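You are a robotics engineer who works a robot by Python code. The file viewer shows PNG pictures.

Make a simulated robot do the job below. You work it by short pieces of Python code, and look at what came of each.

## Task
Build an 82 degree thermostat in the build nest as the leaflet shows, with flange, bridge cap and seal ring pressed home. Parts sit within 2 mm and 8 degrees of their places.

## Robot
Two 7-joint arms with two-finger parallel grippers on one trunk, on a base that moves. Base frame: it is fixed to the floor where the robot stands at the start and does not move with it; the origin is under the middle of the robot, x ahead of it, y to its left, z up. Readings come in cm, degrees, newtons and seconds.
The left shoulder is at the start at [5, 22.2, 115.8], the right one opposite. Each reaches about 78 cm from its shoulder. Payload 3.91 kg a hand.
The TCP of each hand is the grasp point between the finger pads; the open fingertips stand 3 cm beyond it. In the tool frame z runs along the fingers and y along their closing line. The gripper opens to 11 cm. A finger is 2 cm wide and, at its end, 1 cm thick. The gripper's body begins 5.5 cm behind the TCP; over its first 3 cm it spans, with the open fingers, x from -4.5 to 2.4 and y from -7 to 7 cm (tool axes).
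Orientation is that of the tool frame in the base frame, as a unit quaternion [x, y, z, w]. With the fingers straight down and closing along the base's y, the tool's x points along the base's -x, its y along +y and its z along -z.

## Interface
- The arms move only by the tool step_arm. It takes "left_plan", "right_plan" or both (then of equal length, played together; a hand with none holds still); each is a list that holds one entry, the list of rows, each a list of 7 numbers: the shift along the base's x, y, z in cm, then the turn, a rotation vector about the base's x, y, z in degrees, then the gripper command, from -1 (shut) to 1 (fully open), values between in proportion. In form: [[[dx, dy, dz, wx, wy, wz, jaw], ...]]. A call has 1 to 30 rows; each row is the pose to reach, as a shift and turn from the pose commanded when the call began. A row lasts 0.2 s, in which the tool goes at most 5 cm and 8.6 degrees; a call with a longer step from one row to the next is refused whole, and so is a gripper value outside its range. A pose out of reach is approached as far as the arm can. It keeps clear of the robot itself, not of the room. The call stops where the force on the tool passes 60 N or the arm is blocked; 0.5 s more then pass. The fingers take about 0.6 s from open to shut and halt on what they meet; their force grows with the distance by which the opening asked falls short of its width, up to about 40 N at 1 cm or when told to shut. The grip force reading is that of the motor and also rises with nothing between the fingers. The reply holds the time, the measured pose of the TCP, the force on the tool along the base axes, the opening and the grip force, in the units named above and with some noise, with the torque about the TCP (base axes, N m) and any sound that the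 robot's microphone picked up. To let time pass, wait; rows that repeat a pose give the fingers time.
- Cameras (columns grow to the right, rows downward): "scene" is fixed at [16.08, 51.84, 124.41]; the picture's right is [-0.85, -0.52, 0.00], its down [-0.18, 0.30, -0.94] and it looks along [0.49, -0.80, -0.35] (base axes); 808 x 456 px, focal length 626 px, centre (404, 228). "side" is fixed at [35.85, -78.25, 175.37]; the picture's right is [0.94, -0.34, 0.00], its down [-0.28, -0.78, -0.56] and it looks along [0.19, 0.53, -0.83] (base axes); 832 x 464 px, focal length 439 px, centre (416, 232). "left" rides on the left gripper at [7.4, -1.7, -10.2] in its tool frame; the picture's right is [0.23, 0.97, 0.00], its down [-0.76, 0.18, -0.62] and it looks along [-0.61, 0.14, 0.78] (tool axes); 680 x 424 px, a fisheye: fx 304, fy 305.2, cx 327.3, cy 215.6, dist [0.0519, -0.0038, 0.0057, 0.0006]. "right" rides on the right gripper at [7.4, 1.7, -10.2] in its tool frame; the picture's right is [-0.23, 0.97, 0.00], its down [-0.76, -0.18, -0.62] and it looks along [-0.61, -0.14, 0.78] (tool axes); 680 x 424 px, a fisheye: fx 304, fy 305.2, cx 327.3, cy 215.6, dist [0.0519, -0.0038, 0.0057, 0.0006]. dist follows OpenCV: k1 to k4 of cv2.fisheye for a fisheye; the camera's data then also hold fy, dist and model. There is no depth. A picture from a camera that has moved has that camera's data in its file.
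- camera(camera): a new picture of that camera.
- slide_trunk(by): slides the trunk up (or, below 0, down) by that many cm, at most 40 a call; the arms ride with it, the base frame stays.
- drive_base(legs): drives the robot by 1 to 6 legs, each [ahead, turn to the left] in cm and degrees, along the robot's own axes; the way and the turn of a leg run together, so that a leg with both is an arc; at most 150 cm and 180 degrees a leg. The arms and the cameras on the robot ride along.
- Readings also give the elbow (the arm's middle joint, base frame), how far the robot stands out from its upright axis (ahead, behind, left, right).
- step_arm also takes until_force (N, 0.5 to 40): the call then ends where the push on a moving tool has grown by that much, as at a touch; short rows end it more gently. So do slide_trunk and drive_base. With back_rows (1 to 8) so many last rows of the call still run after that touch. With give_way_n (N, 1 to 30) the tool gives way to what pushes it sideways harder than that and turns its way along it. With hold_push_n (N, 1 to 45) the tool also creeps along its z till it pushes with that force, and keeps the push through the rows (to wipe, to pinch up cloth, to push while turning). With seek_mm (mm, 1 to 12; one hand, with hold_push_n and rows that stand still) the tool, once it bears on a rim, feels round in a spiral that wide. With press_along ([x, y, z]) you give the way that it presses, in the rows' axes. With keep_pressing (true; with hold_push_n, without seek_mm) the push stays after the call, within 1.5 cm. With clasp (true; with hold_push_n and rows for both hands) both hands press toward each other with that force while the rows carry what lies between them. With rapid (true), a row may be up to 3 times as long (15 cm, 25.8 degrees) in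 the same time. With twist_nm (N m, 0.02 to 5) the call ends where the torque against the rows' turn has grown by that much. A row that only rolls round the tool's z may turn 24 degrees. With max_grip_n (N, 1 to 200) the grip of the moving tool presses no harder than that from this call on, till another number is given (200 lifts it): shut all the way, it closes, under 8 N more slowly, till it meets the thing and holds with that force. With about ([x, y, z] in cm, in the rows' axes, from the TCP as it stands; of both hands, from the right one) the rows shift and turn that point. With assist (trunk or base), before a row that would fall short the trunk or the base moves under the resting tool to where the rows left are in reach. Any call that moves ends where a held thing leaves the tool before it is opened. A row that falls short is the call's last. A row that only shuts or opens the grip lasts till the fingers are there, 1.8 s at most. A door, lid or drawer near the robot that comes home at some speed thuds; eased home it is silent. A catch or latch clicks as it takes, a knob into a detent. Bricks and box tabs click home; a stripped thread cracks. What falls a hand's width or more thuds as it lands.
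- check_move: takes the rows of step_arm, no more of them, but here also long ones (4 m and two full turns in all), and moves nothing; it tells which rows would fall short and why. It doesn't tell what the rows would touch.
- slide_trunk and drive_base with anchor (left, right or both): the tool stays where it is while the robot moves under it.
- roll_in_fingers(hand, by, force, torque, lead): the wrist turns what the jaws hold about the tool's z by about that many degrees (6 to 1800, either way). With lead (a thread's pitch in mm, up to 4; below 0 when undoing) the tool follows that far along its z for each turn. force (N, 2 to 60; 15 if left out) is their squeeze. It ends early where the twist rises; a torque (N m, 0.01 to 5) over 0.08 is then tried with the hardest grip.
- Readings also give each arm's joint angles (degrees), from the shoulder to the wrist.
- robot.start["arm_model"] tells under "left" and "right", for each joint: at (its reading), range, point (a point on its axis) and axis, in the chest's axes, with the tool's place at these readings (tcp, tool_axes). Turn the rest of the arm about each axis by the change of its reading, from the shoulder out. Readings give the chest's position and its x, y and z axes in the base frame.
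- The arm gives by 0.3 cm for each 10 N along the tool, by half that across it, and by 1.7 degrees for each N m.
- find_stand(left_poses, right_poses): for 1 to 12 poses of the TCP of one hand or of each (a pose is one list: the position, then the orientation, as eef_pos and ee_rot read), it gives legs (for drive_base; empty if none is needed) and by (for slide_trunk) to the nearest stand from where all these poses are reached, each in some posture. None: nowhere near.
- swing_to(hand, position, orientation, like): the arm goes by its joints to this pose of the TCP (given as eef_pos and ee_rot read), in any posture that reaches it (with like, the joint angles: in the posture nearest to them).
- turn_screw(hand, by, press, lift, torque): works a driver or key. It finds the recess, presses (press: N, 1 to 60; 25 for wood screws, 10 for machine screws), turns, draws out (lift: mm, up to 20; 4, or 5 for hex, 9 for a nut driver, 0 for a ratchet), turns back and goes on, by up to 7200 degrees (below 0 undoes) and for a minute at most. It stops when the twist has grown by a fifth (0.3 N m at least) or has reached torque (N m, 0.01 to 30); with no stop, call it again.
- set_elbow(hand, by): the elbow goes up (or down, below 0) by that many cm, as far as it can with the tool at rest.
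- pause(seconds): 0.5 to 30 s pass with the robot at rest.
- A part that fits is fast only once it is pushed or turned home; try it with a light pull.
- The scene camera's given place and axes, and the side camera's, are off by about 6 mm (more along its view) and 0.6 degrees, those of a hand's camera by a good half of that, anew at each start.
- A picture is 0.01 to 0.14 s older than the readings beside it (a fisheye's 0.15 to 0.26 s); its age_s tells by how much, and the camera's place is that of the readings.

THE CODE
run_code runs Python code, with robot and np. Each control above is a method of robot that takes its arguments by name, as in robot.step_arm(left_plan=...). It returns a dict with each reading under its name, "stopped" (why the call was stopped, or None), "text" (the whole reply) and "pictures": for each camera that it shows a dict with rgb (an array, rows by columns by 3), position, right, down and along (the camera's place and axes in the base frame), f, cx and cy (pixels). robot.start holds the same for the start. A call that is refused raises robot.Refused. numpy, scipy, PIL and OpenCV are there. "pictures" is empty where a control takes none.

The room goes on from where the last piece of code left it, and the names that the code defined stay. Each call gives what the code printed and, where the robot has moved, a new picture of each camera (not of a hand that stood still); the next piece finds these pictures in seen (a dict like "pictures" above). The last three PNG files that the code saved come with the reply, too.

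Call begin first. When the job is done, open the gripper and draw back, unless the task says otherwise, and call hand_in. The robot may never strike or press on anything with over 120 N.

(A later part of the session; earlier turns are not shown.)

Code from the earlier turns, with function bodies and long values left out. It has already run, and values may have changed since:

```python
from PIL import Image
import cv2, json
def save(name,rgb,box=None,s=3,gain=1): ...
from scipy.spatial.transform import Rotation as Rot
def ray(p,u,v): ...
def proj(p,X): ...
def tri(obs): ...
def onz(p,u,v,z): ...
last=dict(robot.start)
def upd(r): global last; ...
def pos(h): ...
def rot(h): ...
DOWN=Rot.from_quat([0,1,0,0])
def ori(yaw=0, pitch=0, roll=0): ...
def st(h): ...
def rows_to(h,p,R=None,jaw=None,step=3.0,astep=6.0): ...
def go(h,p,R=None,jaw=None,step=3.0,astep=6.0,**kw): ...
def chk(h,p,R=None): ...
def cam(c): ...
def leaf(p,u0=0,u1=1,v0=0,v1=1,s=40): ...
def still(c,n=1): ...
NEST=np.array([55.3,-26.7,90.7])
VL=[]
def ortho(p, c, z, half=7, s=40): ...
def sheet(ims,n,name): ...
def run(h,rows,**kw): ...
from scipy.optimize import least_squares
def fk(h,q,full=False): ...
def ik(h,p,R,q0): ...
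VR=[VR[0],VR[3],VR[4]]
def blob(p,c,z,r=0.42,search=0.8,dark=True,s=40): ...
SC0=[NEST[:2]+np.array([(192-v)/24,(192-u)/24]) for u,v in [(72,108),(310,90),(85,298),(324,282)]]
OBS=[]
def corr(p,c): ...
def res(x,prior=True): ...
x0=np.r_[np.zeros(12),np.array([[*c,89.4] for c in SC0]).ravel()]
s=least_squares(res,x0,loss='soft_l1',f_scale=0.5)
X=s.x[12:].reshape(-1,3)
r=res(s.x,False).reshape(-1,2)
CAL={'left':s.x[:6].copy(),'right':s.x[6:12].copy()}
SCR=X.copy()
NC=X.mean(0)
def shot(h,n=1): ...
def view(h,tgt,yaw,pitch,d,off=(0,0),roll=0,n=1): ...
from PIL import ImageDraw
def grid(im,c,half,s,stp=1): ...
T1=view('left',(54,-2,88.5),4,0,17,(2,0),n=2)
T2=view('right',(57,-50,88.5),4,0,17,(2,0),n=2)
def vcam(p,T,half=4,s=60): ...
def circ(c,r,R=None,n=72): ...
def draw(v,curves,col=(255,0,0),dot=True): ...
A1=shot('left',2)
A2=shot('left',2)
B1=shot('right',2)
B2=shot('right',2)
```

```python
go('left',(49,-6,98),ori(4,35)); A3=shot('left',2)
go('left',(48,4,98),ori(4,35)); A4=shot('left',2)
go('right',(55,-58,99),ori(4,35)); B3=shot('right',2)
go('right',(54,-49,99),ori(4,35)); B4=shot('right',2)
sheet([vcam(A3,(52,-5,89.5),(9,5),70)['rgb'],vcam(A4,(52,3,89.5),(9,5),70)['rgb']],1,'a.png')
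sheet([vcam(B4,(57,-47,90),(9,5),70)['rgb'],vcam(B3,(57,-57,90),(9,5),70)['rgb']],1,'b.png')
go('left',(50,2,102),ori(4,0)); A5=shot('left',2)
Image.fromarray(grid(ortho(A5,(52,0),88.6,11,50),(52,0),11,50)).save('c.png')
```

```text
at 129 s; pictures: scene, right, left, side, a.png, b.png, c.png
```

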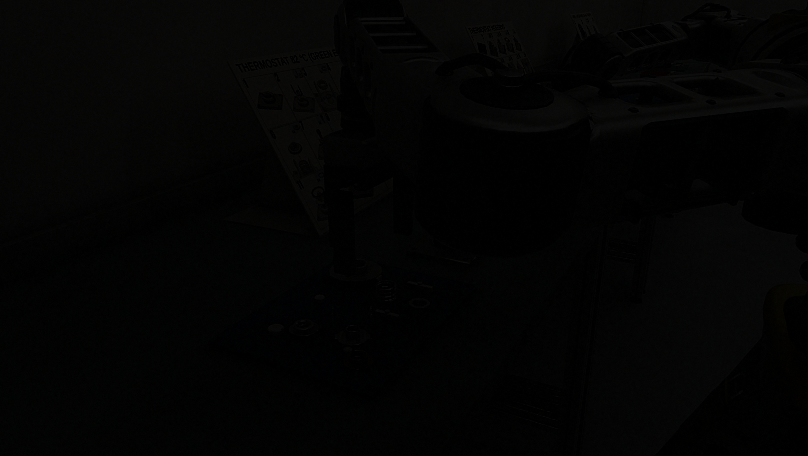

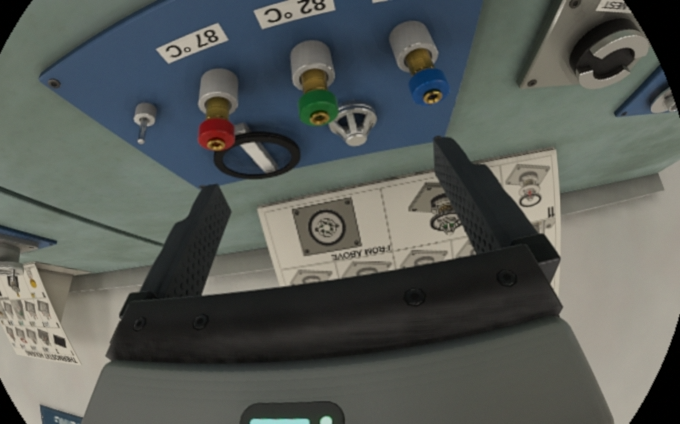

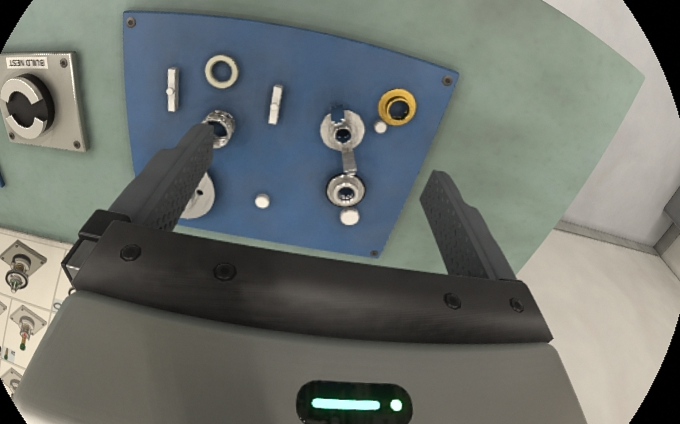

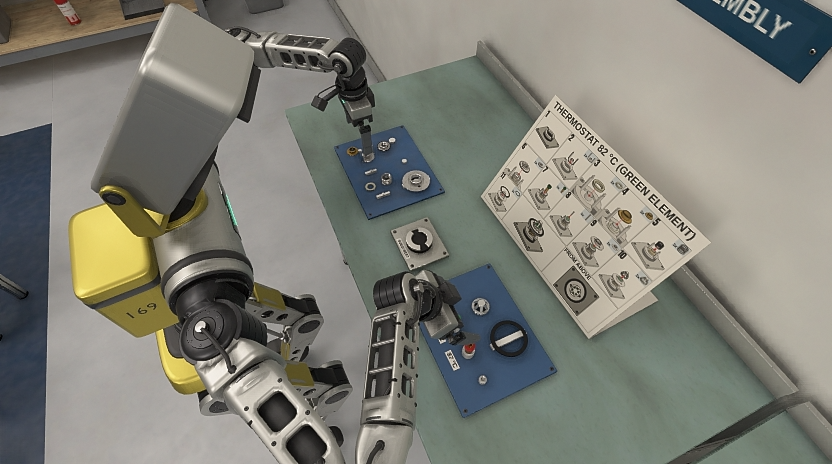

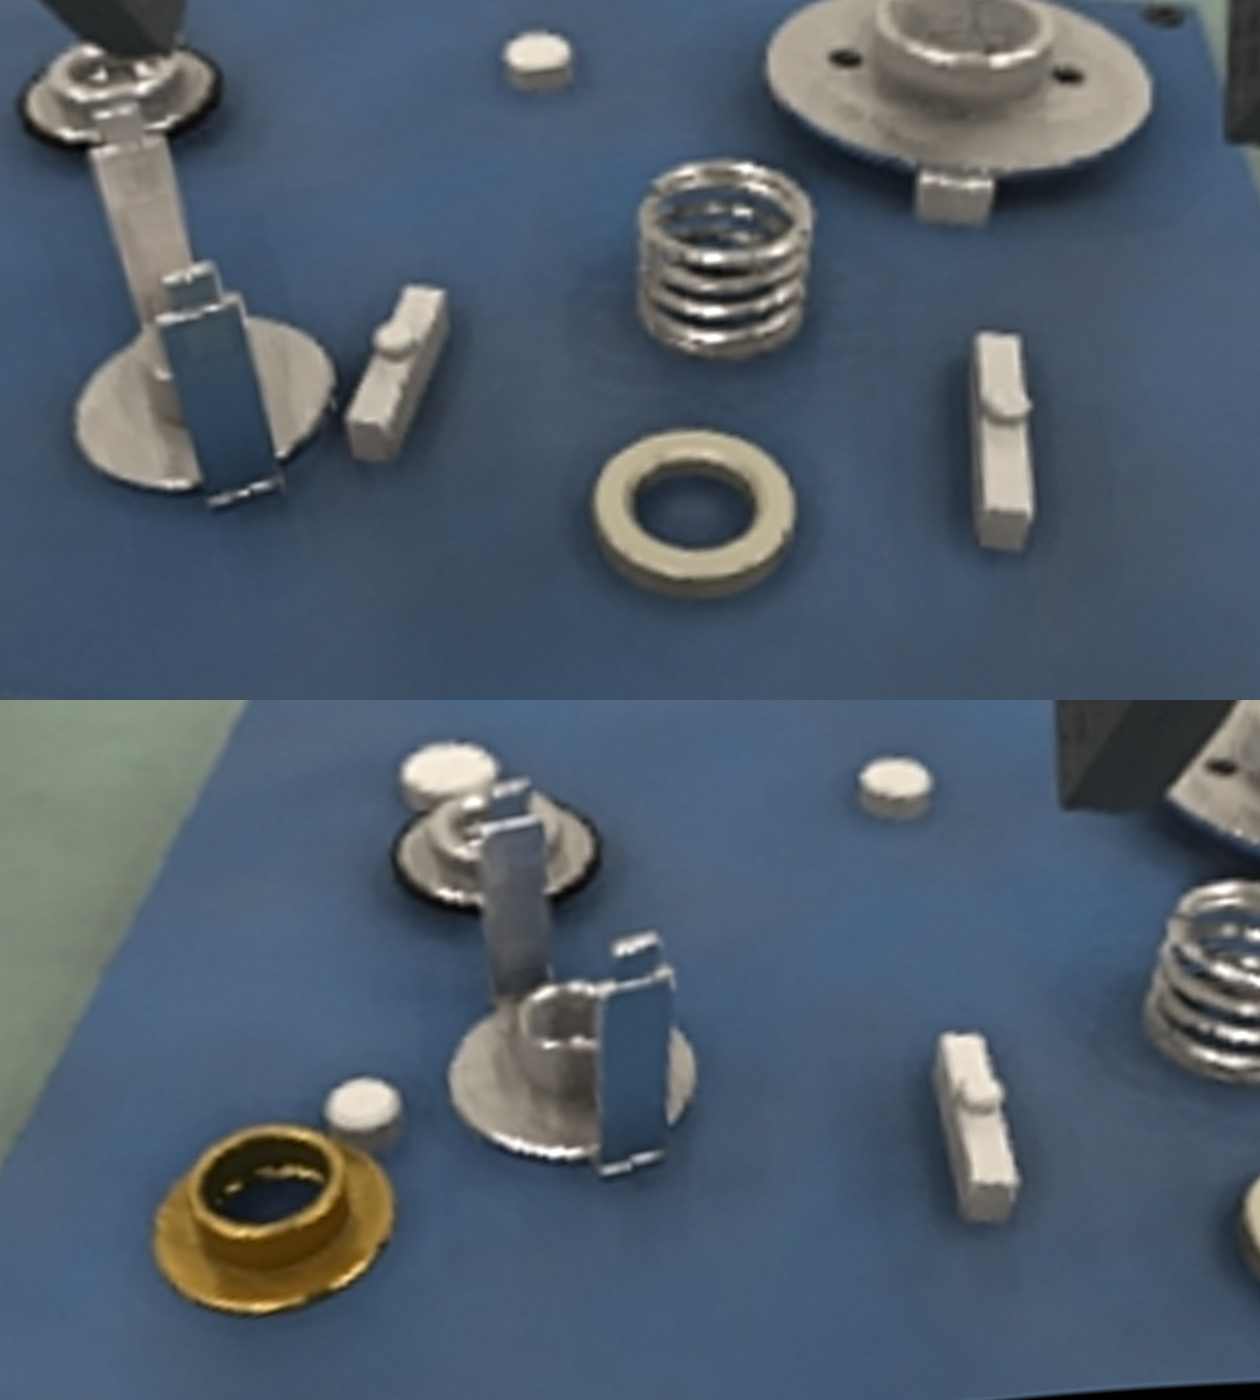

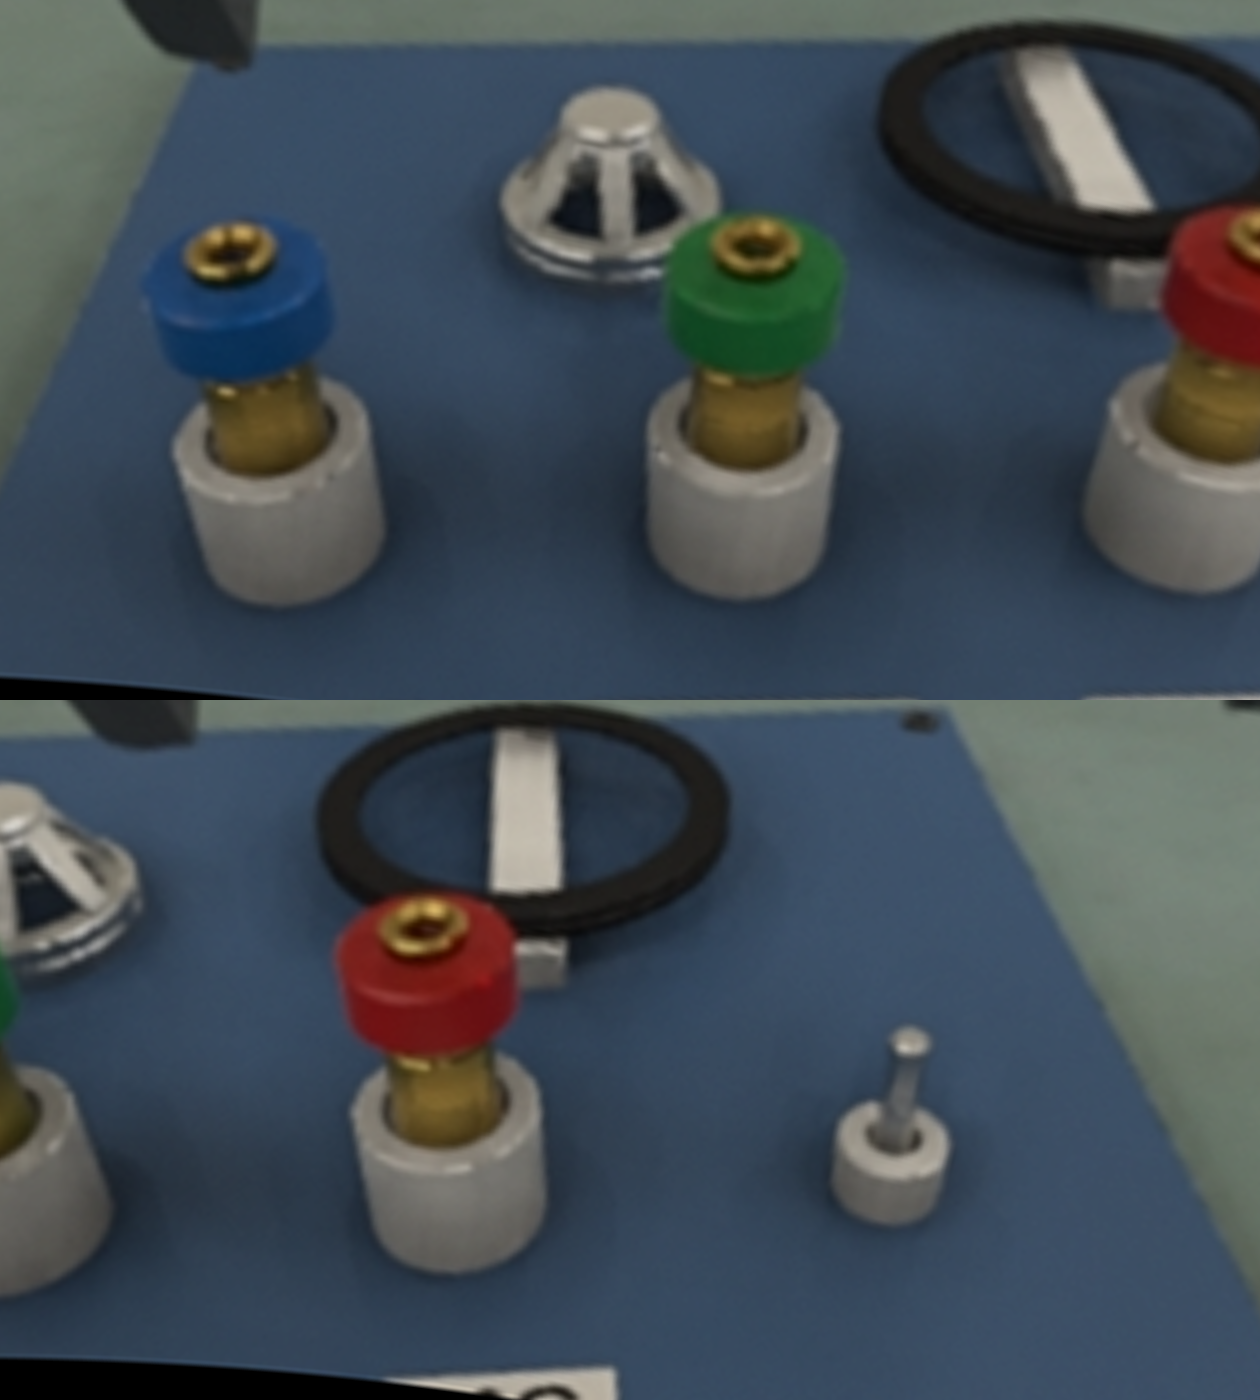

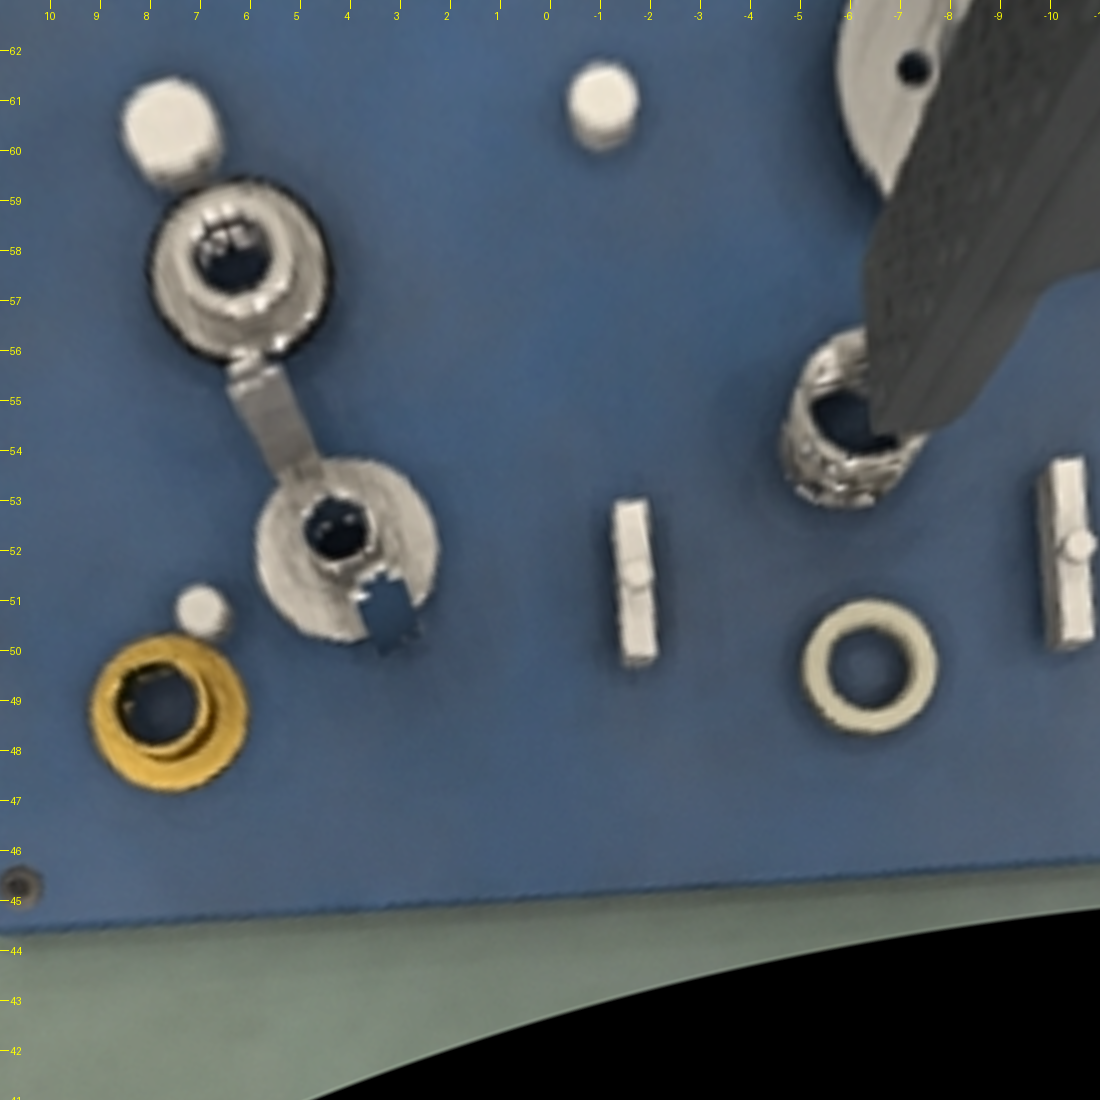

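```python
vA3=vcam(A3,(52,-5,89.5),(9,5),70); vA4=vcam(A4,(52,3,89.5),(9,5),70)
vA1=vcam(A1,(52,3,89.5),(9,5),70); vA2=vcam(A2,(55,-7,89.5),(9,5),70)
print('old far tip',tri([(vA1,695,198),(vA3,118,106)]))
print('old far shoulder',tri([(vA1,693,236),(vA3,128,146)]))
def o2uv(p,c,z,half,s,u,v): 
    X=np.array([c[0]+half-v/s,c[1]+half-u/s,z]); return (p,*proj(p,X))
print('new far tip',tri([(vA4,511,784),][:0]+[(vA4,511,84),o2uv(A5,(52,0),88.6,11,50,245,355)]))
print('peg',tri([(vA4,895,78),(vA3,538,48),(vA1,972,88),(vA2,402,102),o2uv(A5,(52,0),88.6,11,50,603,98),o2uv(T1,(54,-2),88.6,15,36,508,292)]))
print('tray screw',tri([(vA3,1163,15),(vA2,1084,66)]))
print('ring top',tri([(vA3,694,504),o2uv(A5,(52,0),88.6,11,50,870,665)]))
print('flange hole',tri([(vA3,846,58),(vA2,722,121),o2uv(A5,(52,0),88.6,11,50,914,68),o2uv(T1,(54,-2),88.6,15,36,727,275)]))
print('flange hole2',tri([(vA3,1068,75),(vA2,961,145),o2uv(T1,(54,-2),88.6,15,36,880,268)]))
print('spring top',tri([(vA3,727,213),(vA2,543,325),o2uv(T1,(54,-2),88.6,15,36,689,521)]))
print(A3['tcp'],A4['tcp'],A3['position'])
Image.fromarray(np.vstack([A3['rgb'],A4['rgb']])).save('a.png')
```

```text
old far tip (array([51.79,  2.1 , 92.63]), [0.03, 0.03])
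old far shoulder (array([51.78,  2.1 , 92.01]), [0.02, 0.02])
new far tip (array([53.56,  4.89, 92.83]), [0.1, 0.1])
peg (array([60.6 , -1.15, 89.28]), [0.08, 0.06, 0.06, 0.09, 0.14, 0.03])
tray screw (array([ 66.1, -13.4,  88.7]), [0.05, 0.05])
ring top (array([49.62, -6.34, 89.05]), [0.07, 0.07])
flange hole (array([60.9 , -7.07, 89.63]), [0.07, 0.06, 0.11, 0.01])
flange hole2 (array([ 61.03, -11.15,  89.76]), [0.03, 0.05, 0.03])
spring top (array([54.13, -5.99, 90.55]), [0.03, 0.04, 0.01])
[49.01 -5.93 97.87] [47.93  4.16 98.33] [ 37.49  -8.36 102.2 ]
at 129 s; pictures: a.png
```

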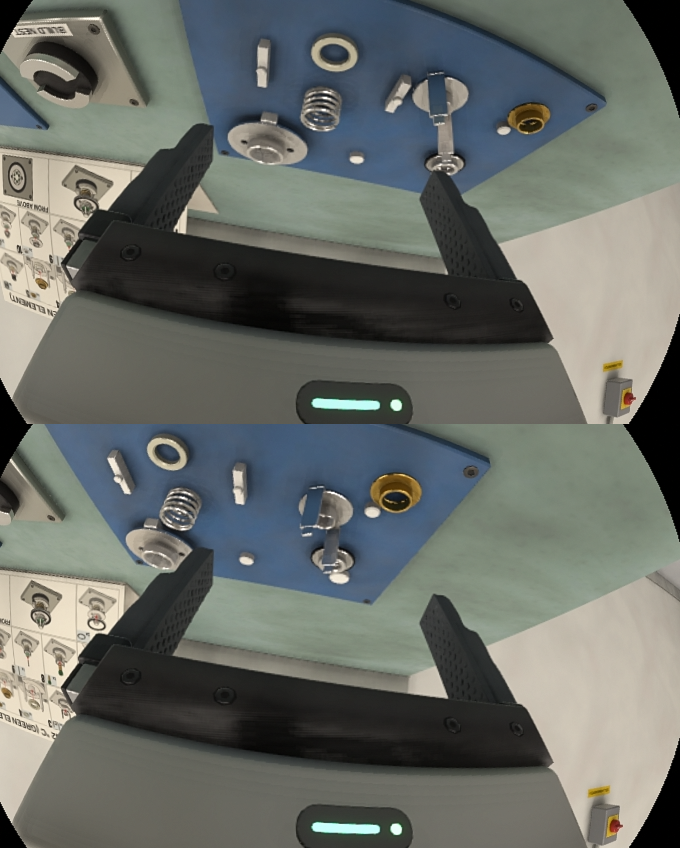

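```python
print(last['text'])
def tool2w(p,X): return p['tcp']+p['R'].apply(np.array(X,float))
ims=[]
for p in (A5,B4):
    v=dict(p); S_=3
    im=cv2.resize(p['rgb'],None,fx=S_,fy=S_,interpolation=cv2.INTER_CUBIC)
    for sy in (1,-1):
        for X in ([[1,5.5*sy,3],[-1,5.5*sy,3],[-1,5.5*sy,-3],[1,5.5*sy,-3],[1,5.5*sy,3],[1,6.5*sy,3],[1,6.5*sy,0]],):
            q=(proj(p,tool2w(p,X))+0.5)*S_-0.5
            cv2.polylines(im,[(q*16).astype(np.int32)],False,(255,0,0),1,cv2.LINE_AA,4)
    ims.append(im[300:900,330:1750])
sheet(ims,1,'a.png')
```

```text
taken
at 129 s; pictures: a.png
```

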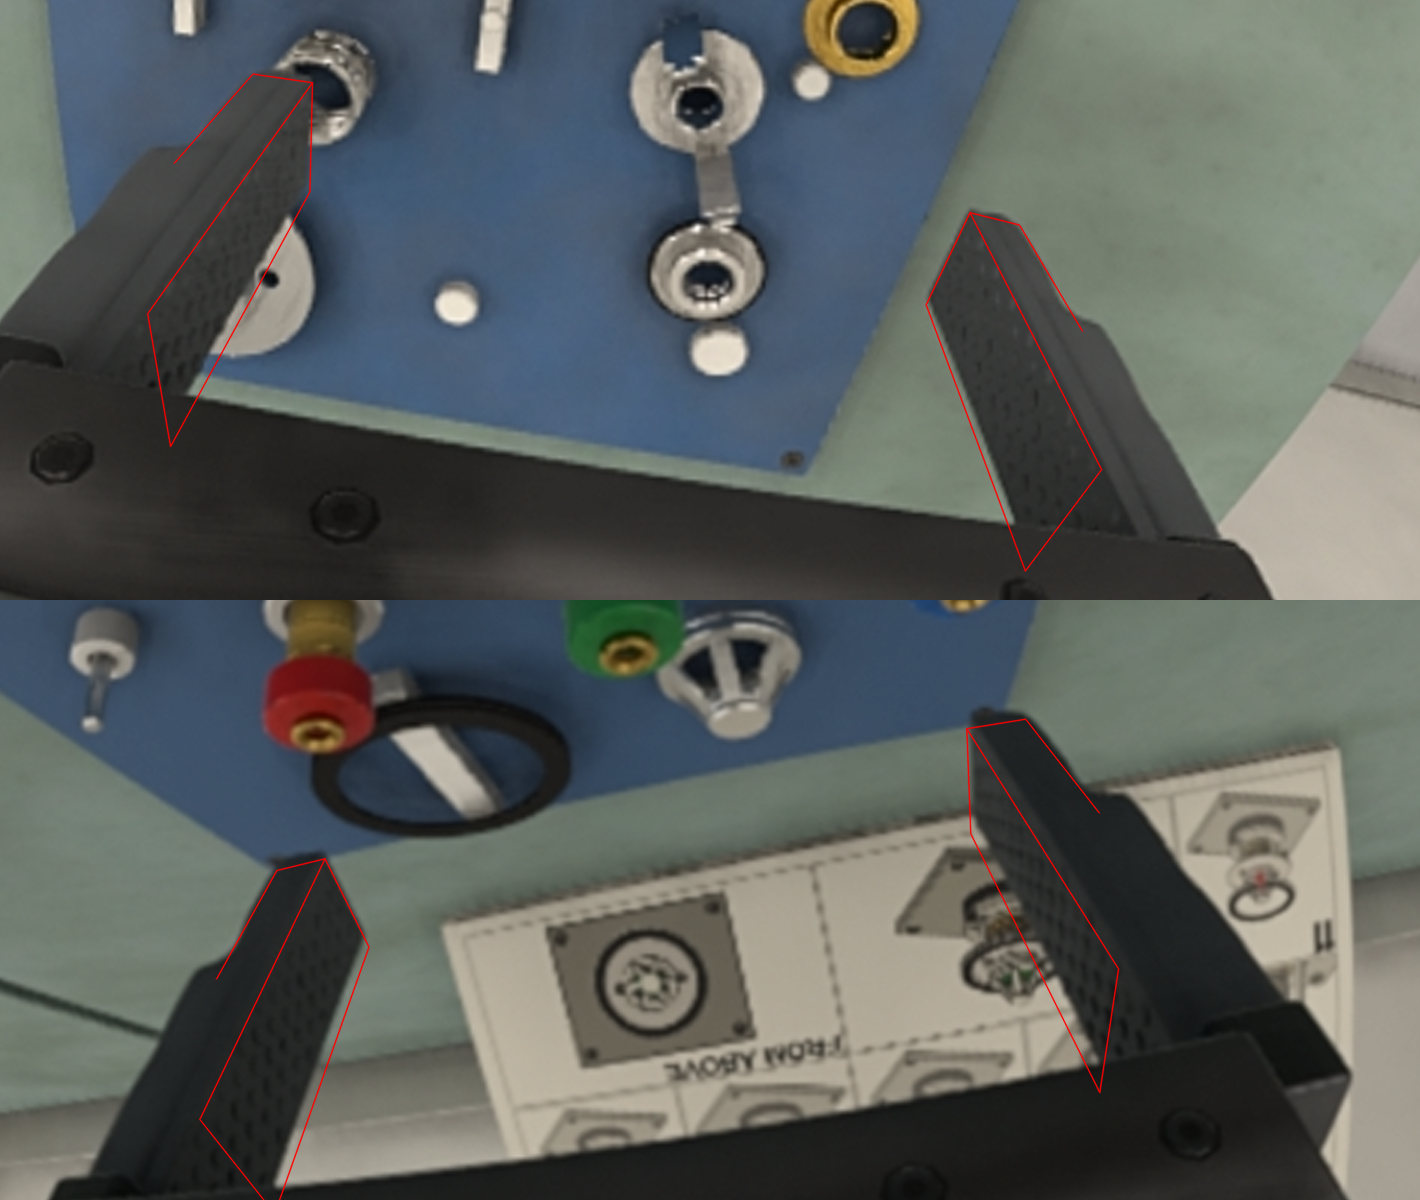

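```python
r=robot.camera(camera='left'); print(r.keys())
for i in range(4):
    r=upd(robot.pause(seconds=0.5)); print(r['left_eef_pos'],r['left_ee_rot'],r['left_force'],r['right_eef_pos'],r['right_ee_rot'],r['right_force'],r['chest position'])
    p=robot.camera(camera='left')['pictures']['left']; print('   ',p['position'],p['along'].tolist())
print(r['text'])
for T,R in (((49,-6,98),ori(4,35)),((48.5,-1,98),ori(4,35)),((48,4,98),ori(4,35))):
    print(ik('left',np.array(T,float),R,np.array(last['left_joint angles'])))
```

```text
dict_keys(['stopped', 'text', 'taken', 'pictures'])
[50.1, 2.01, 101.84] [-0.035, 0.999, -0.002, -0.001] [0.4, 0.3, 0.3] [53.93, -48.92, 99.12] [-0.03, 0.953, 0.009, 0.3] [0.3, 0.3, 0.7] [10.32, -26.66, 116.18]
    [ 42.85  -0.16 111.96] [0.5947, 0.1794, -0.7837]
[50.1, 2.01, 101.84] [-0.035, 0.999, -0.002, -0.001] [-0.5, 0.1, 0.4] [53.93, -48.92, 99.12] [-0.03, 0.953, 0.009, 0.3] [0.3, -0.1, 0.0] [10.32, -26.66, 116.18]
    [ 42.85  -0.15 111.96] [0.5946, 0.1795, -0.7837]
[50.1, 2.01, 101.84] [-0.035, 0.999, -0.002, -0.001] [0.4, 1.2, 0.1] [53.93, -48.92, 99.12] [-0.03, 0.953, 0.009, 0.3] [0.3, 0.8, -0.1] [10.32, -26.66, 116.18]
    [ 42.85  -0.16 111.96] [0.5947, 0.1794, -0.7837]
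[50.1, 2.01, 101.84] [-0.035, 0.999, -0.002, -0.001] [-0.2, -0.6, -0.6] [53.93, -48.92, 99.12] [-0.03, 0.953, 0.009, 0.3] [-0.9, -0.3, 0.7] [10.32, -26.66, 116.18]
    [ 42.85  -0.16 111.96] [0.5947, 0.1794, -0.7837]
clock: 131.4
left_eef_pos: [50.1, 2.01, 101.84]
left_ee_rot: [-0.035, 0.999, -0.002, -0.001]
left_force: [-0.2, -0.6, -0.6]
left_mean force: [-0.17, -0.06, -0.63]
left_moment: [-0.02, 0.0, -0.03]
left_gripper_width: 11.0
left_grip_force: 0.1
left_joint angles: [87.0, 53.8, -77.3, 106.4, -88.4, 100.4, -130.3]
left_elbow: [29.06, 20.82, 115.65]
right_eef_pos: [53.93, -48.92, 99.12]
right_ee_rot: [-0.03, 0.953, 0.009, 0.3]
right_force: [-0.9, -0.3, 0.7]
right_mean force: [0.31, 0.07, 0.41]
right_moment: [0.02, -0.01, 0.02]
right_gripper_width: 10.98
right_grip_force: 0.2
right_joint angles: [101.3, 75.8, -105.8, 136.7, 55.5, -70.8, 71.0]
right_elbow: [30.45, -75.2, 117.33]
trunk travel left (down, up): [-40.0, 8.2]
robot x, y, heading: [10.58, -26.57, 6.7]
stands out: [47.8, 29.3, 51.8, 56.9]
chest position: [10.32, -26.66, 116.18]
chest axes: [[0.9931, 0.1172, 0.0], [-0.1172, 0.9931, 0.0], [0.0, 0.0, 1.0]]
(array([  93.95,   52.55, -100.61,  135.83, -128.9 ,   78.92,  -93.76]), np.float64(0.00502989869846042), np.float64(8.17220108692419))
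(array([  87.1 ,   64.87,  -93.34,  137.01, -128.87,   75.83, -105.17]), np.float64(0.0051649235956999886), np.float64(6.990877458380368))
(array([  79.45,   75.72,  -85.02,  136.04, -126.47,   70.56, -116.54]), np.float64(0.004277454900361022), np.float64(7.960212557445971))
at 131 s; pictures: scene, side
```

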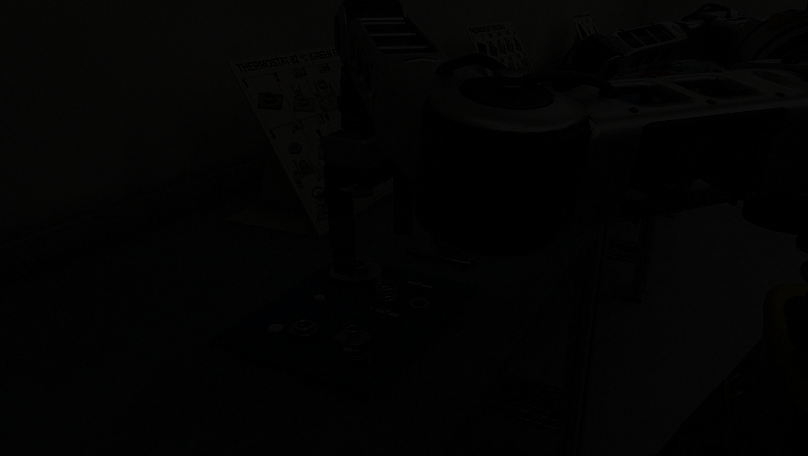

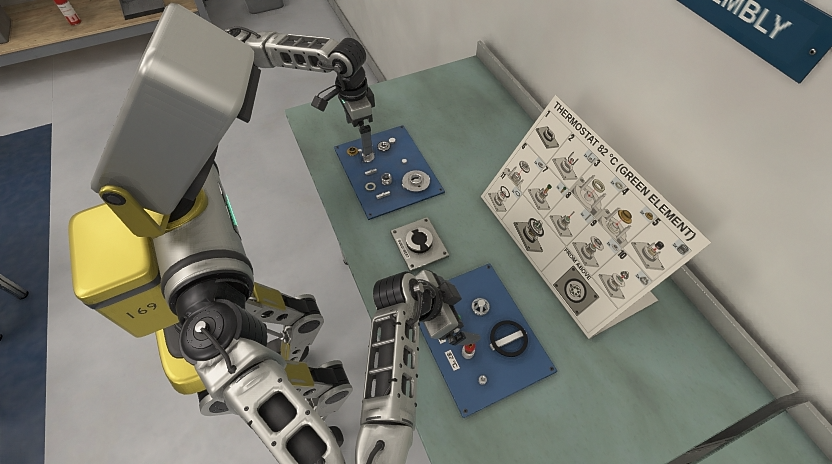

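```python
from scipy.ndimage import map_coordinates
MNT={}
for h,V in (('left',VL),('right',VR)):
    Bs=[np.array([p['right'],p['down'],p['along']]).T for p in V]
    Rm=Rot.from_matrix([p['R'].as_matrix().T@B for p,B in zip(V,Bs)]).mean()
    t=np.median([p['R'].inv().apply(p['position']-p['tcp']) for p in V],0)
    MNT[h]=(Rm,t); print(h,t,Rm.as_matrix().T.round(4).tolist())
def shot(h,n=1):
    upd(robot.pause(seconds=0.6))
    ps=[robot.camera(camera=h)['pictures'][h] for _ in range(n)]
    p=dict(ps[-1]); p['rgb']=np.mean([q['rgb'] for q in ps],0).round().astype(np.uint8)
    B=np.array([p['right'],p['down'],p['along']]).T
    p['R']=Rot.from_matrix(B)*MNT[h][0].inv(); p['tcp']=pos(h)
    p['position']=p['tcp']+p['R'].apply(MNT[h][1])
    q=corr(p,CAL[h]); q['h']=h; q['w']=last[h+'_gripper_width']; return q
def shifted(p,c,ctr):
    Rr=Rot.from_rotvec(np.radians(c[3:6])); q=dict(p)
    q['position']=ctr+Rr.apply(p['position']-ctr)+c[:3]
    for k in ('right','down','along'): q[k]=Rr.apply(p[k])
    if p.get('tcp') is not None: q['tcp']=ctr+Rr.apply(p['tcp']-ctr)+c[:3]; q['R']=Rr*p['R']
    return q
SCR[:,2]=SCR[:,2].mean()
def fix(p,marks=None,verbose=True,rad=0.42):
    marks=SCR if marks is None else marks
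    ob=[]
    for M in marks:
        uv=proj(p,M)
        if not(8<uv[0]<672 and 8<uv[1]<300): continue
        X,sc=blob(p,M,M[2],r=rad,search=0.35)
        if X is not None and sc>0.75: ob.append((M,proj(p,X)))
    if not ob:
        print('no marks'); return p
    ctr=p['tcp']
    f=lambda c: np.r_[np.concatenate([proj(shifted(p,c,ctr),M)-uv for M,uv in ob])/0.2,c[:3]/0.08,c[3:]/0.12]
    s=least_squares(f,np.zeros(6),loss='soft_l1',f_scale=2)
    q=shifted(p,s.x,ctr); q['fix']=s.x
    if verbose: print('fix',len(ob),s.x,'res px',round(float(np.sqrt((s.fun[:-6]**2).mean())*0.2),2))
    return q
def edges(p,X,T,w=2.0,pol=0):
    # X points, T points a little outward; returns edge pixels, normals, strength
    a=proj(p,X); b=proj(p,T)
    tg=np.gradient(a,axis=0); n=np.stack([tg[:,1],-tg[:,0]],1); n/=np.linalg.norm(n,axis=1)[:,None]+1e-9
    n*=np.sign(((b-a)*n).sum(1))[:,None]
    t=np.arange(-w-0.75,w+0.76,0.125); Q=a[:,None]+t[None,:,None]*n[:,None]
    I=np.stack([map_coordinates(p['rgb'][...,c].astype(float),[Q[...,1],Q[...,0]],order=3,mode='nearest') for c in range(3)],-1)
    D=I[:,12:]-I[:,:-12]
    G=np.linalg.norm(D,axis=2) if pol==0 else pol*D.sum(2)/1.7
    k=G.argmax(1); tt=t[6:-6][k]
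    ok=(k>0)&(k<G.shape[1]-1)&(G.max(1)>12)&(a[:,1]>2)
    return a+tt[:,None]*n,n,ok
def arc(c,r,a0=0,a1=360,n=None):
    t=np.radians(np.linspace(a0,a1,n or max(8,int(abs(a1-a0)/6))))
    return np.array(c,float)+np.stack([r*np.cos(t),r*np.sin(t),0*t],-1)
def fitc(views,c,r,free='xyzr',arcs=((0,360),),w=2.0,pol=0,rel=False,it=3):
    # rel: arcs are relative to the direction toward the camera
    x=np.array([*c,r],float); idx=['xyzr'.index(k) for k in free]
    for _ in range(it):
        E=[]
        for p in views:
            d=p['position']-x[:3]; o=np.degrees(np.arctan2(d[1],d[0])) if rel else 0
            for a0,a1 in arcs:
                e,n,ok=edges(p,arc(x[:3],x[3],a0+o,a1+o),arc(x[:3],x[3]+.1,a0+o,a1+o),w,pol); E.append((p,a0+o,a1+o,e,n,ok))
        def f(y):
            z=x.copy(); z[idx]=y
            return np.concatenate([((proj(p,arc(z[:3],z[3],a0,a1))-e)*n).sum(1)[ok] for p,a0,a1,e,n,ok in E])
        s=least_squares(f,x[idx],loss='cauchy',f_scale=0.4); x[idx]=s.x
    return x,round(float(np.median(np.abs(s.fun))),2),len(s.fun)
NV=[fix(corr(p,CAL['left']),verbose=False) for p in VL]+[fix(corr(p,CAL['right']),verbose=False) for p in VR]
print('pocket top',fitc(NV,[*NC[:2],90.6],1.9,arcs=((-50,55),(130,235)),pol=1))
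print('outer top',fitc(NV,[*NC[:2],90.6],3.05,arcs=((130,230),),rel=True))
vs=[vcam(NV[i],[*NC[:2],90.3],4.2,60) for i in (0,4,5,17,18,19)]
sheet([draw(v,[circ([*NC[:2],90.6],1.9)])['rgb'] for v in vs],3,'a.png')
```

```text
left [  7.43  -1.71 -10.18] [[0.2268, 0.9739, 0.0003], [-0.7618, 0.1776, -0.623], [-0.6068, 0.141, 0.7823]]
right [  7.45   1.7  -10.05] [[-0.2277, 0.9737, -0.0005], [-0.7616, -0.1785, -0.623], [-0.6067, -0.1415, 0.7822]]
pocket top (array([ 55.31, -26.53,  90.62,   1.85]), 0.13, 816)
outer top (array([ 55.36, -26.54,  90.61,   3.06]), 0.13, 331)
at 131 s; pictures: a.png
```

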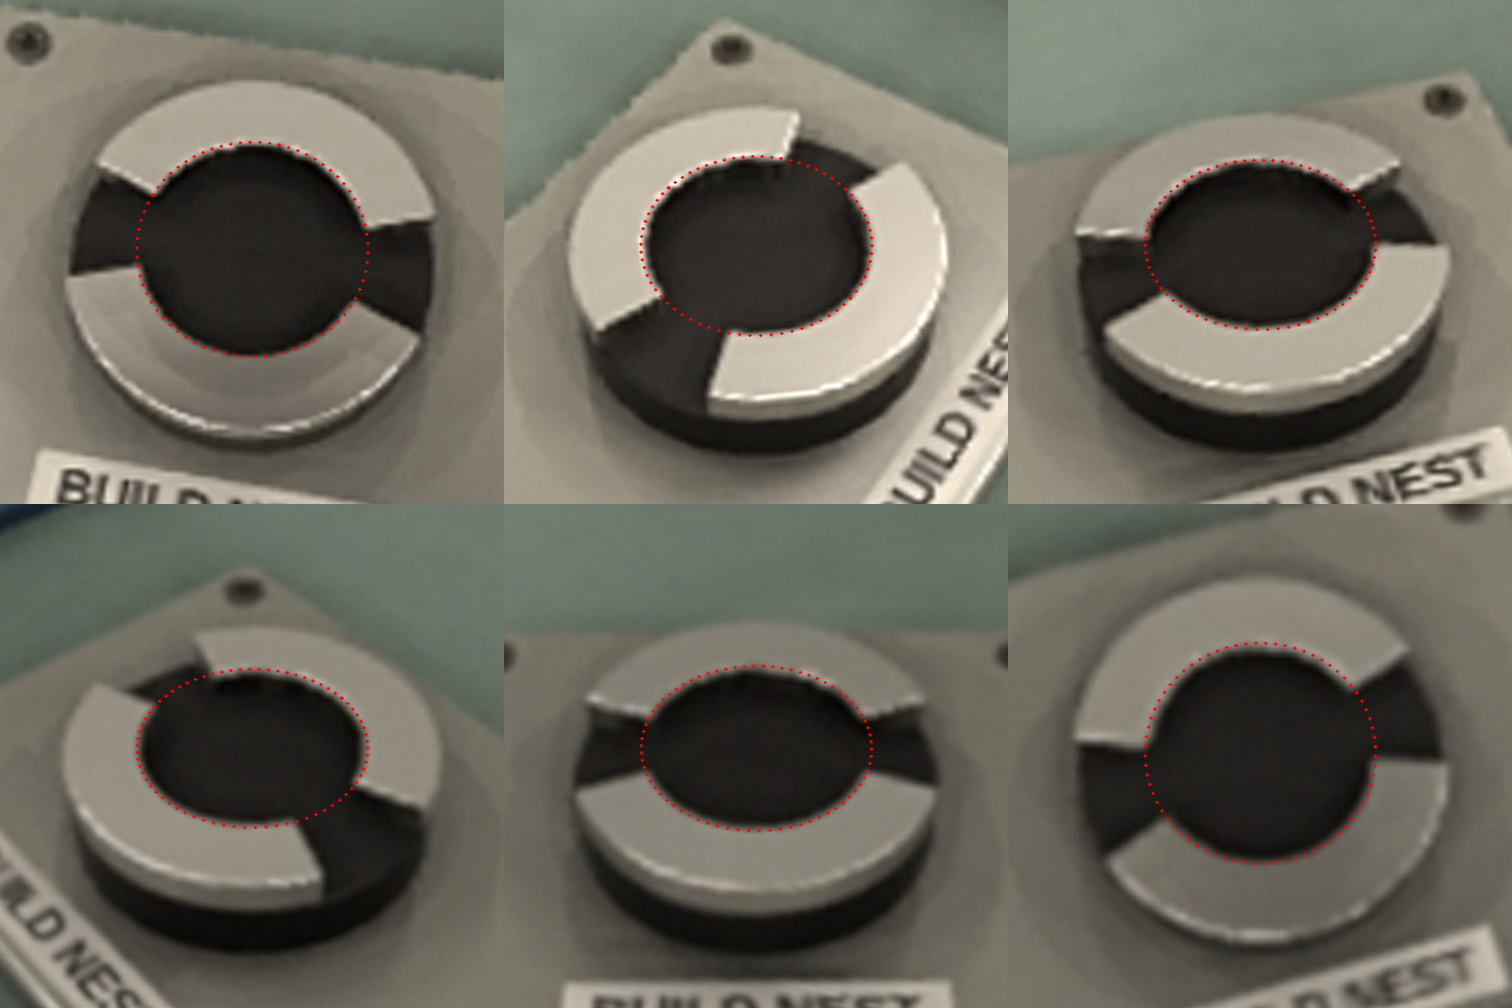

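```python
for V in (VL,VR):
    for p in V: print(p['R'].inv().apply(p['position']-p['tcp']))
    print()
for p in NV: print(p['fix'])
go('right',pos('right')+[0,0,7],None,step=1.5)
go('right',(58,-50,106),ori(4,0),step=2,astep=4)
```

```text
[  7.33  -1.71 -10.22]
[  7.36  -1.78 -10.18]
[  7.47  -1.77 -10.17]
[  7.47  -1.69 -10.09]
[  7.29  -1.8  -10.17]
[  7.52  -1.66 -10.16]
[  7.46  -1.67 -10.25]
[  7.35  -1.69 -10.33]
[  7.43  -1.89 -10.19]
[  7.47  -1.68 -10.3 ]
[  7.38  -1.85 -10.12]

[  7.37   1.75 -10.05]
[  7.55   1.56 -10.03]
[  7.42   1.7  -10.02]
[  7.55   1.65 -10.11]
[  7.48   1.85 -10.05]
[ 7.41  1.74 -9.94]
[  7.37   1.77 -10.02]
[  7.46   1.71 -10.16]
[  7.5    1.59 -10.05]
[  7.31   1.44 -10.16]
[  7.46   1.68 -10.1 ]
[  7.45   1.71 -10.19]
[  7.4    1.61 -10.15]

[ 0.01  0.04  0.    0.05 -0.04 -0.01]
[-0.03  0.04  0.01  0.07 -0.02 -0.05]
[ 0.   -0.03  0.03 -0.01 -0.01  0.13]
[ 0.02 -0.14  0.05 -0.02 -0.04 -0.03]
[-0.06  0.02  0.05  0.03 -0.03  0.11]
[-0.07 -0.05  0.06  0.02 -0.05 -0.05]
[ 0.01 -0.02 -0.01 -0.01 -0.    0.08]
[-0.05 -0.05 -0.01  0.01 -0.02  0.01]
[-0.01  0.03 -0.03  0.01 -0.    0.02]
[ 0.03  0.04 -0.03 -0.   -0.07  0.  ]
[-0.05  0.09  0.08  0.06  0.01  0.06]
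[-0.05 -0.02 -0.01 -0.04 -0.07 -0.  ]
[-0.02  0.17  0.08  0.19 -0.07 -0.02]
[-0.1   0.01  0.03  0.09 -0.1  -0.01]
[ 0.04 -0.01  0.06  0.05 -0.08 -0.1 ]
[ 0.09 -0.1   0.01  0.03 -0.1  -0.08]
[-0.01 -0.02  0.02  0.01 -0.05 -0.05]
[-0.02 -0.11 -0.07  0.07 -0.09 -0.09]
[ 0.01 -0.06  0.    0.07 -0.16 -0.11]
[ 0.01  0.03  0.05  0.03 -0.02 -0.01]
[ 0.07  0.1  -0.05  0.01 -0.07  0.01]
[ 0.01  0.04 -0.08  0.04 -0.04  0.01]
[-0.04 -0.02 -0.04 -0.01 -0.05 -0.06]
[-0.01 -0.01  0.01  0.01 -0.01 -0.04]
at 135 s; pictures: scene, right, side
```

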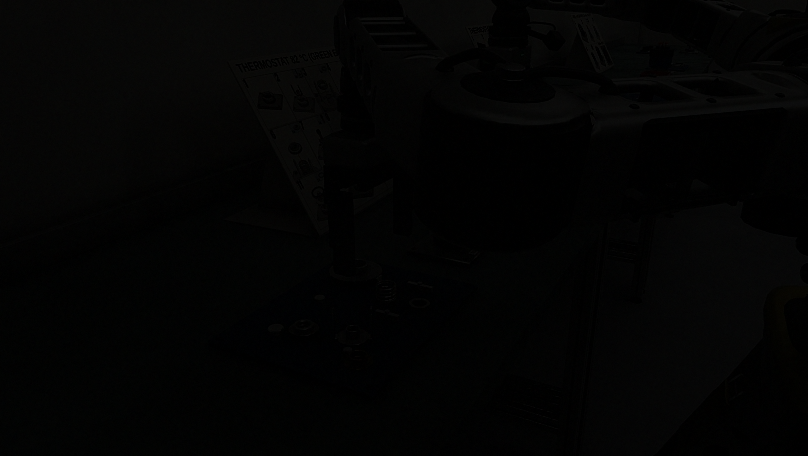

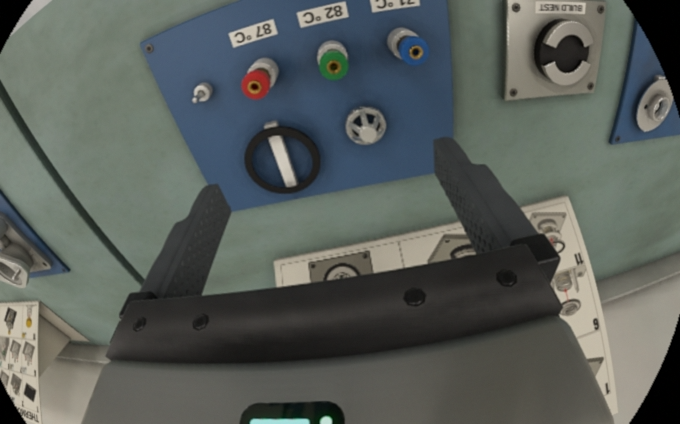

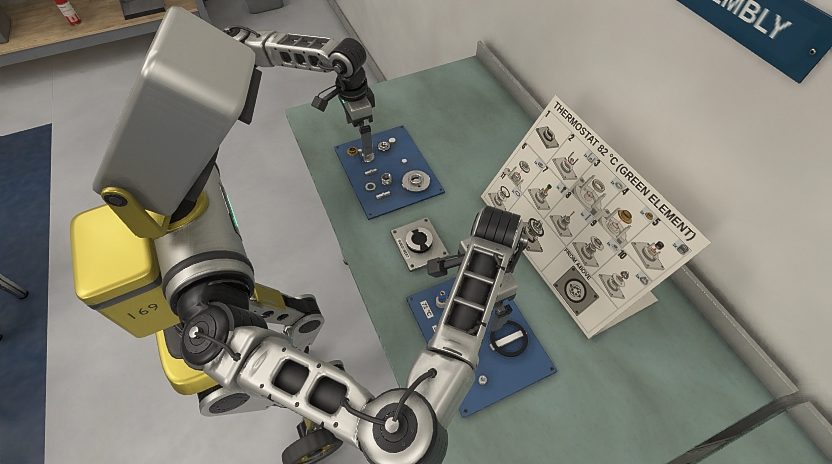

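```python
MT={'left':np.array([7.41,-1.72,-10.2]),'right':np.array([7.41,1.72,-10.2])}
def shot(h,n=1):
    upd(robot.pause(seconds=0.6))
    ps=[robot.camera(camera=h)['pictures'][h] for _ in range(n)]
    p=dict(ps[-1]); p['rgb']=np.mean([q['rgb'] for q in ps],0).round().astype(np.uint8)
    B=np.array([p['right'],p['down'],p['along']]).T
    p['R']=Rot.from_matrix(B)*MNT[h][0].inv(); p['read']=pos(h)
    p['tcp']=p['position']-p['R'].apply(MT[h])
    q=corr(p,CAL[h]); q['h']=h; q['w']=last[h+'_gripper_width']; return q
def ypr(R): return (R*DOWN.inv()).as_euler('ZYX',degrees=True)*np.array([1,-1,1])
def info(p): print(p['h'],'tcp',p['tcp'],'read',p['read'],'ypr',ypr(p['R']),'w',p['w'])
def jw(cm): return float(np.clip(cm/5.5-1,-1,1))
def fingers(p):
    w=p['w']/2
    return [tool2w(p,[[1,w*sy,0],[1,w*sy,3],[-1,w*sy,3],[-1,(w+1)*sy,3],[1,(w+1)*sy,3],[1,w*sy,3]]) for sy in (1,-1)]
go('left',(51.9,4.05,103),ori(60,0),step=1.5,astep=5); F1=shot('left',2); info(F1)
go('left',(51.9,4.05,101),ori(115,0),jaw=jw(6.5),step=1.5,astep=5); F2=shot('left',2); info(F2)
vF1=vcam(F1,(51.9,4.05,90.3),4,80); vF2=vcam(F2,(51.9,4.05,90.3),4,80)
sheet([vF1['rgb'],vF2['rgb']],2,'a.png'); print(last['left_joint angles'])
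```

```text
left tcp [ 51.91   4.1  103.09] read [ 51.88   3.97 103.07] ypr [59.83 -0.1   0.32] w 11.0
left tcp [ 51.82   4.04 100.88] read [ 51.85   4.11 100.98] ypr [115.16   0.16  -0.14] w 6.5
[87.4, 54.2, -79.4, 101.5, -90.0, 98.7, -24.5]
at 142 s; pictures: scene, left, side, a.png
```

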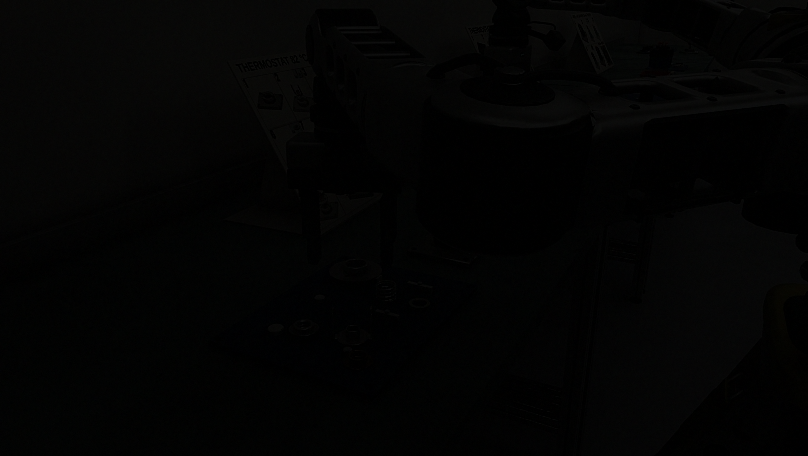

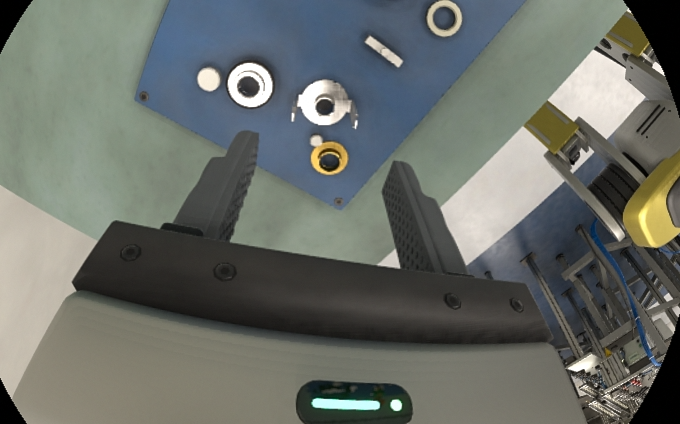

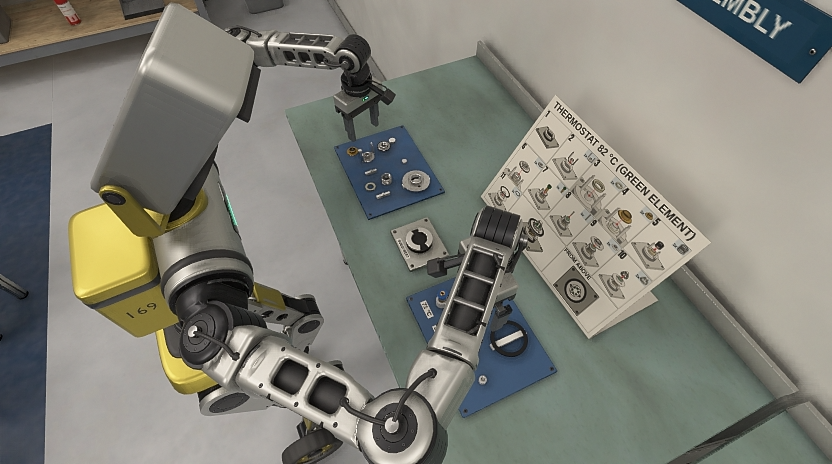

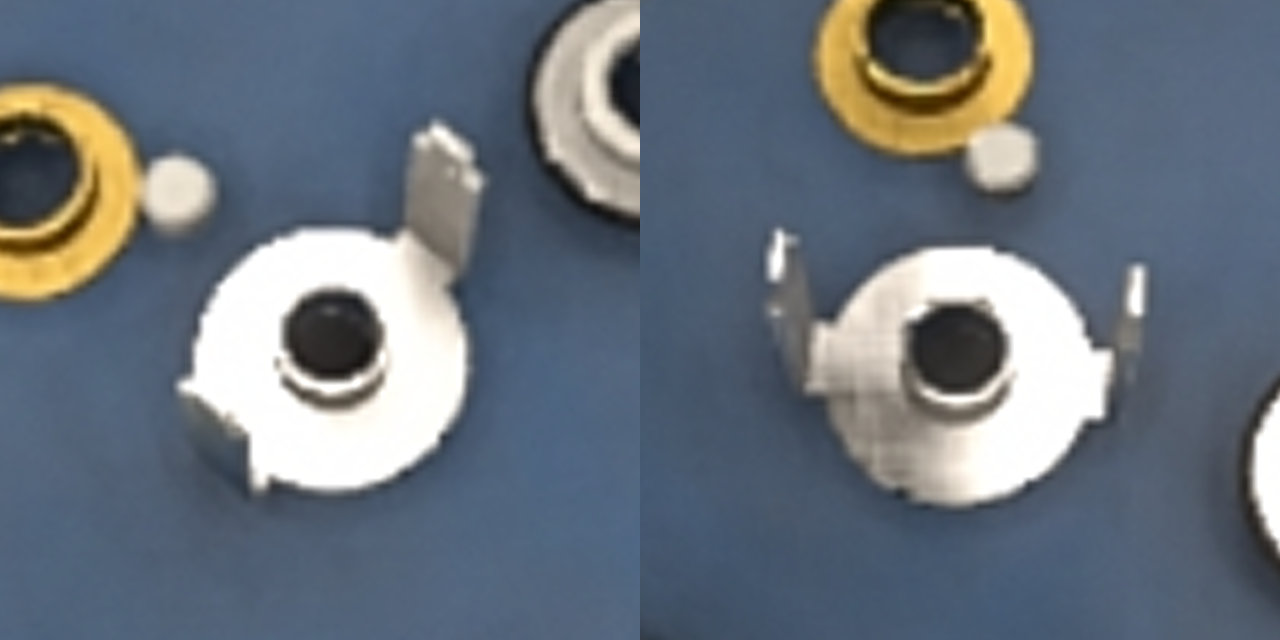

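```python
a=onz(vF2,778-640,252,92.7); b=onz(vF2,1135-640,288,92.7); print(a,b,(a+b)/2,np.linalg.norm(a-b),np.degrees(np.arctan2(*(b-a)[[1,0]])))
print(tri([(vF1,452,140),(vF2,1135-640,288),(vA4,511,84)]),tri([(vF1,215,408),(vF2,778-640,252),(vA4,634,243)]))
print('frame disc',fitc([F1,F2,A5,A4],[51.9,4.05,88.85],1.8,pol=-1))
print('seat disc',fitc([F1,F2,A5,A4,T1],[48.7,7.6,88.8],1.55,pol=-1))
print('valve',fitc([F1,F2,A5,A1,T1],[57.4,6.1,89.0],1.7,pol=-1))
print('ring out',fitc([F2,A5,A3,A4],[49.6,-6.35,89.05],1.3,pol=-1,arcs=((70,290),),rel=True))
print('ring in',fitc([F2,A5,A3,A4],[49.6,-6.35,89.05],0.8,pol=1,arcs=((-80,80),),rel=True))
print('flange',fitc([A2,A3,T1],[60.95,-9.1,89.7],3.5,pol=-1,arcs=((-110,110),),rel=True))
```

```text
[50.29  2.8  92.7 ] [53.74  4.83 92.7 ] [52.02  3.82 92.7 ] 4.008941201978452 30.479057905347776
(array([53.75,  4.86, 92.73]), [0.07, 0.03, 0.04]) (array([50.26,  2.78, 92.61]), [0.05, 0.04, 0.01])
frame disc (array([52.05,  4.07, 88.5 ,  1.82]), 0.28, 167)
seat disc (array([48.74,  7.52, 88.72,  1.52]), 0.41, 258)
valve (array([57.24,  5.9 , 89.29,  1.66]), 0.44, 292)
ring out (array([49.65, -6.42, 89.2 ,  1.28]), 0.14, 121)
ring in (array([49.66, -6.42, 89.14,  0.84]), 0.19, 85)
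flange (array([60.97, -9.12, 89.71,  3.5 ]), 0.26, 107)
at 142 s; pictures: none, as the robot has not moved
```

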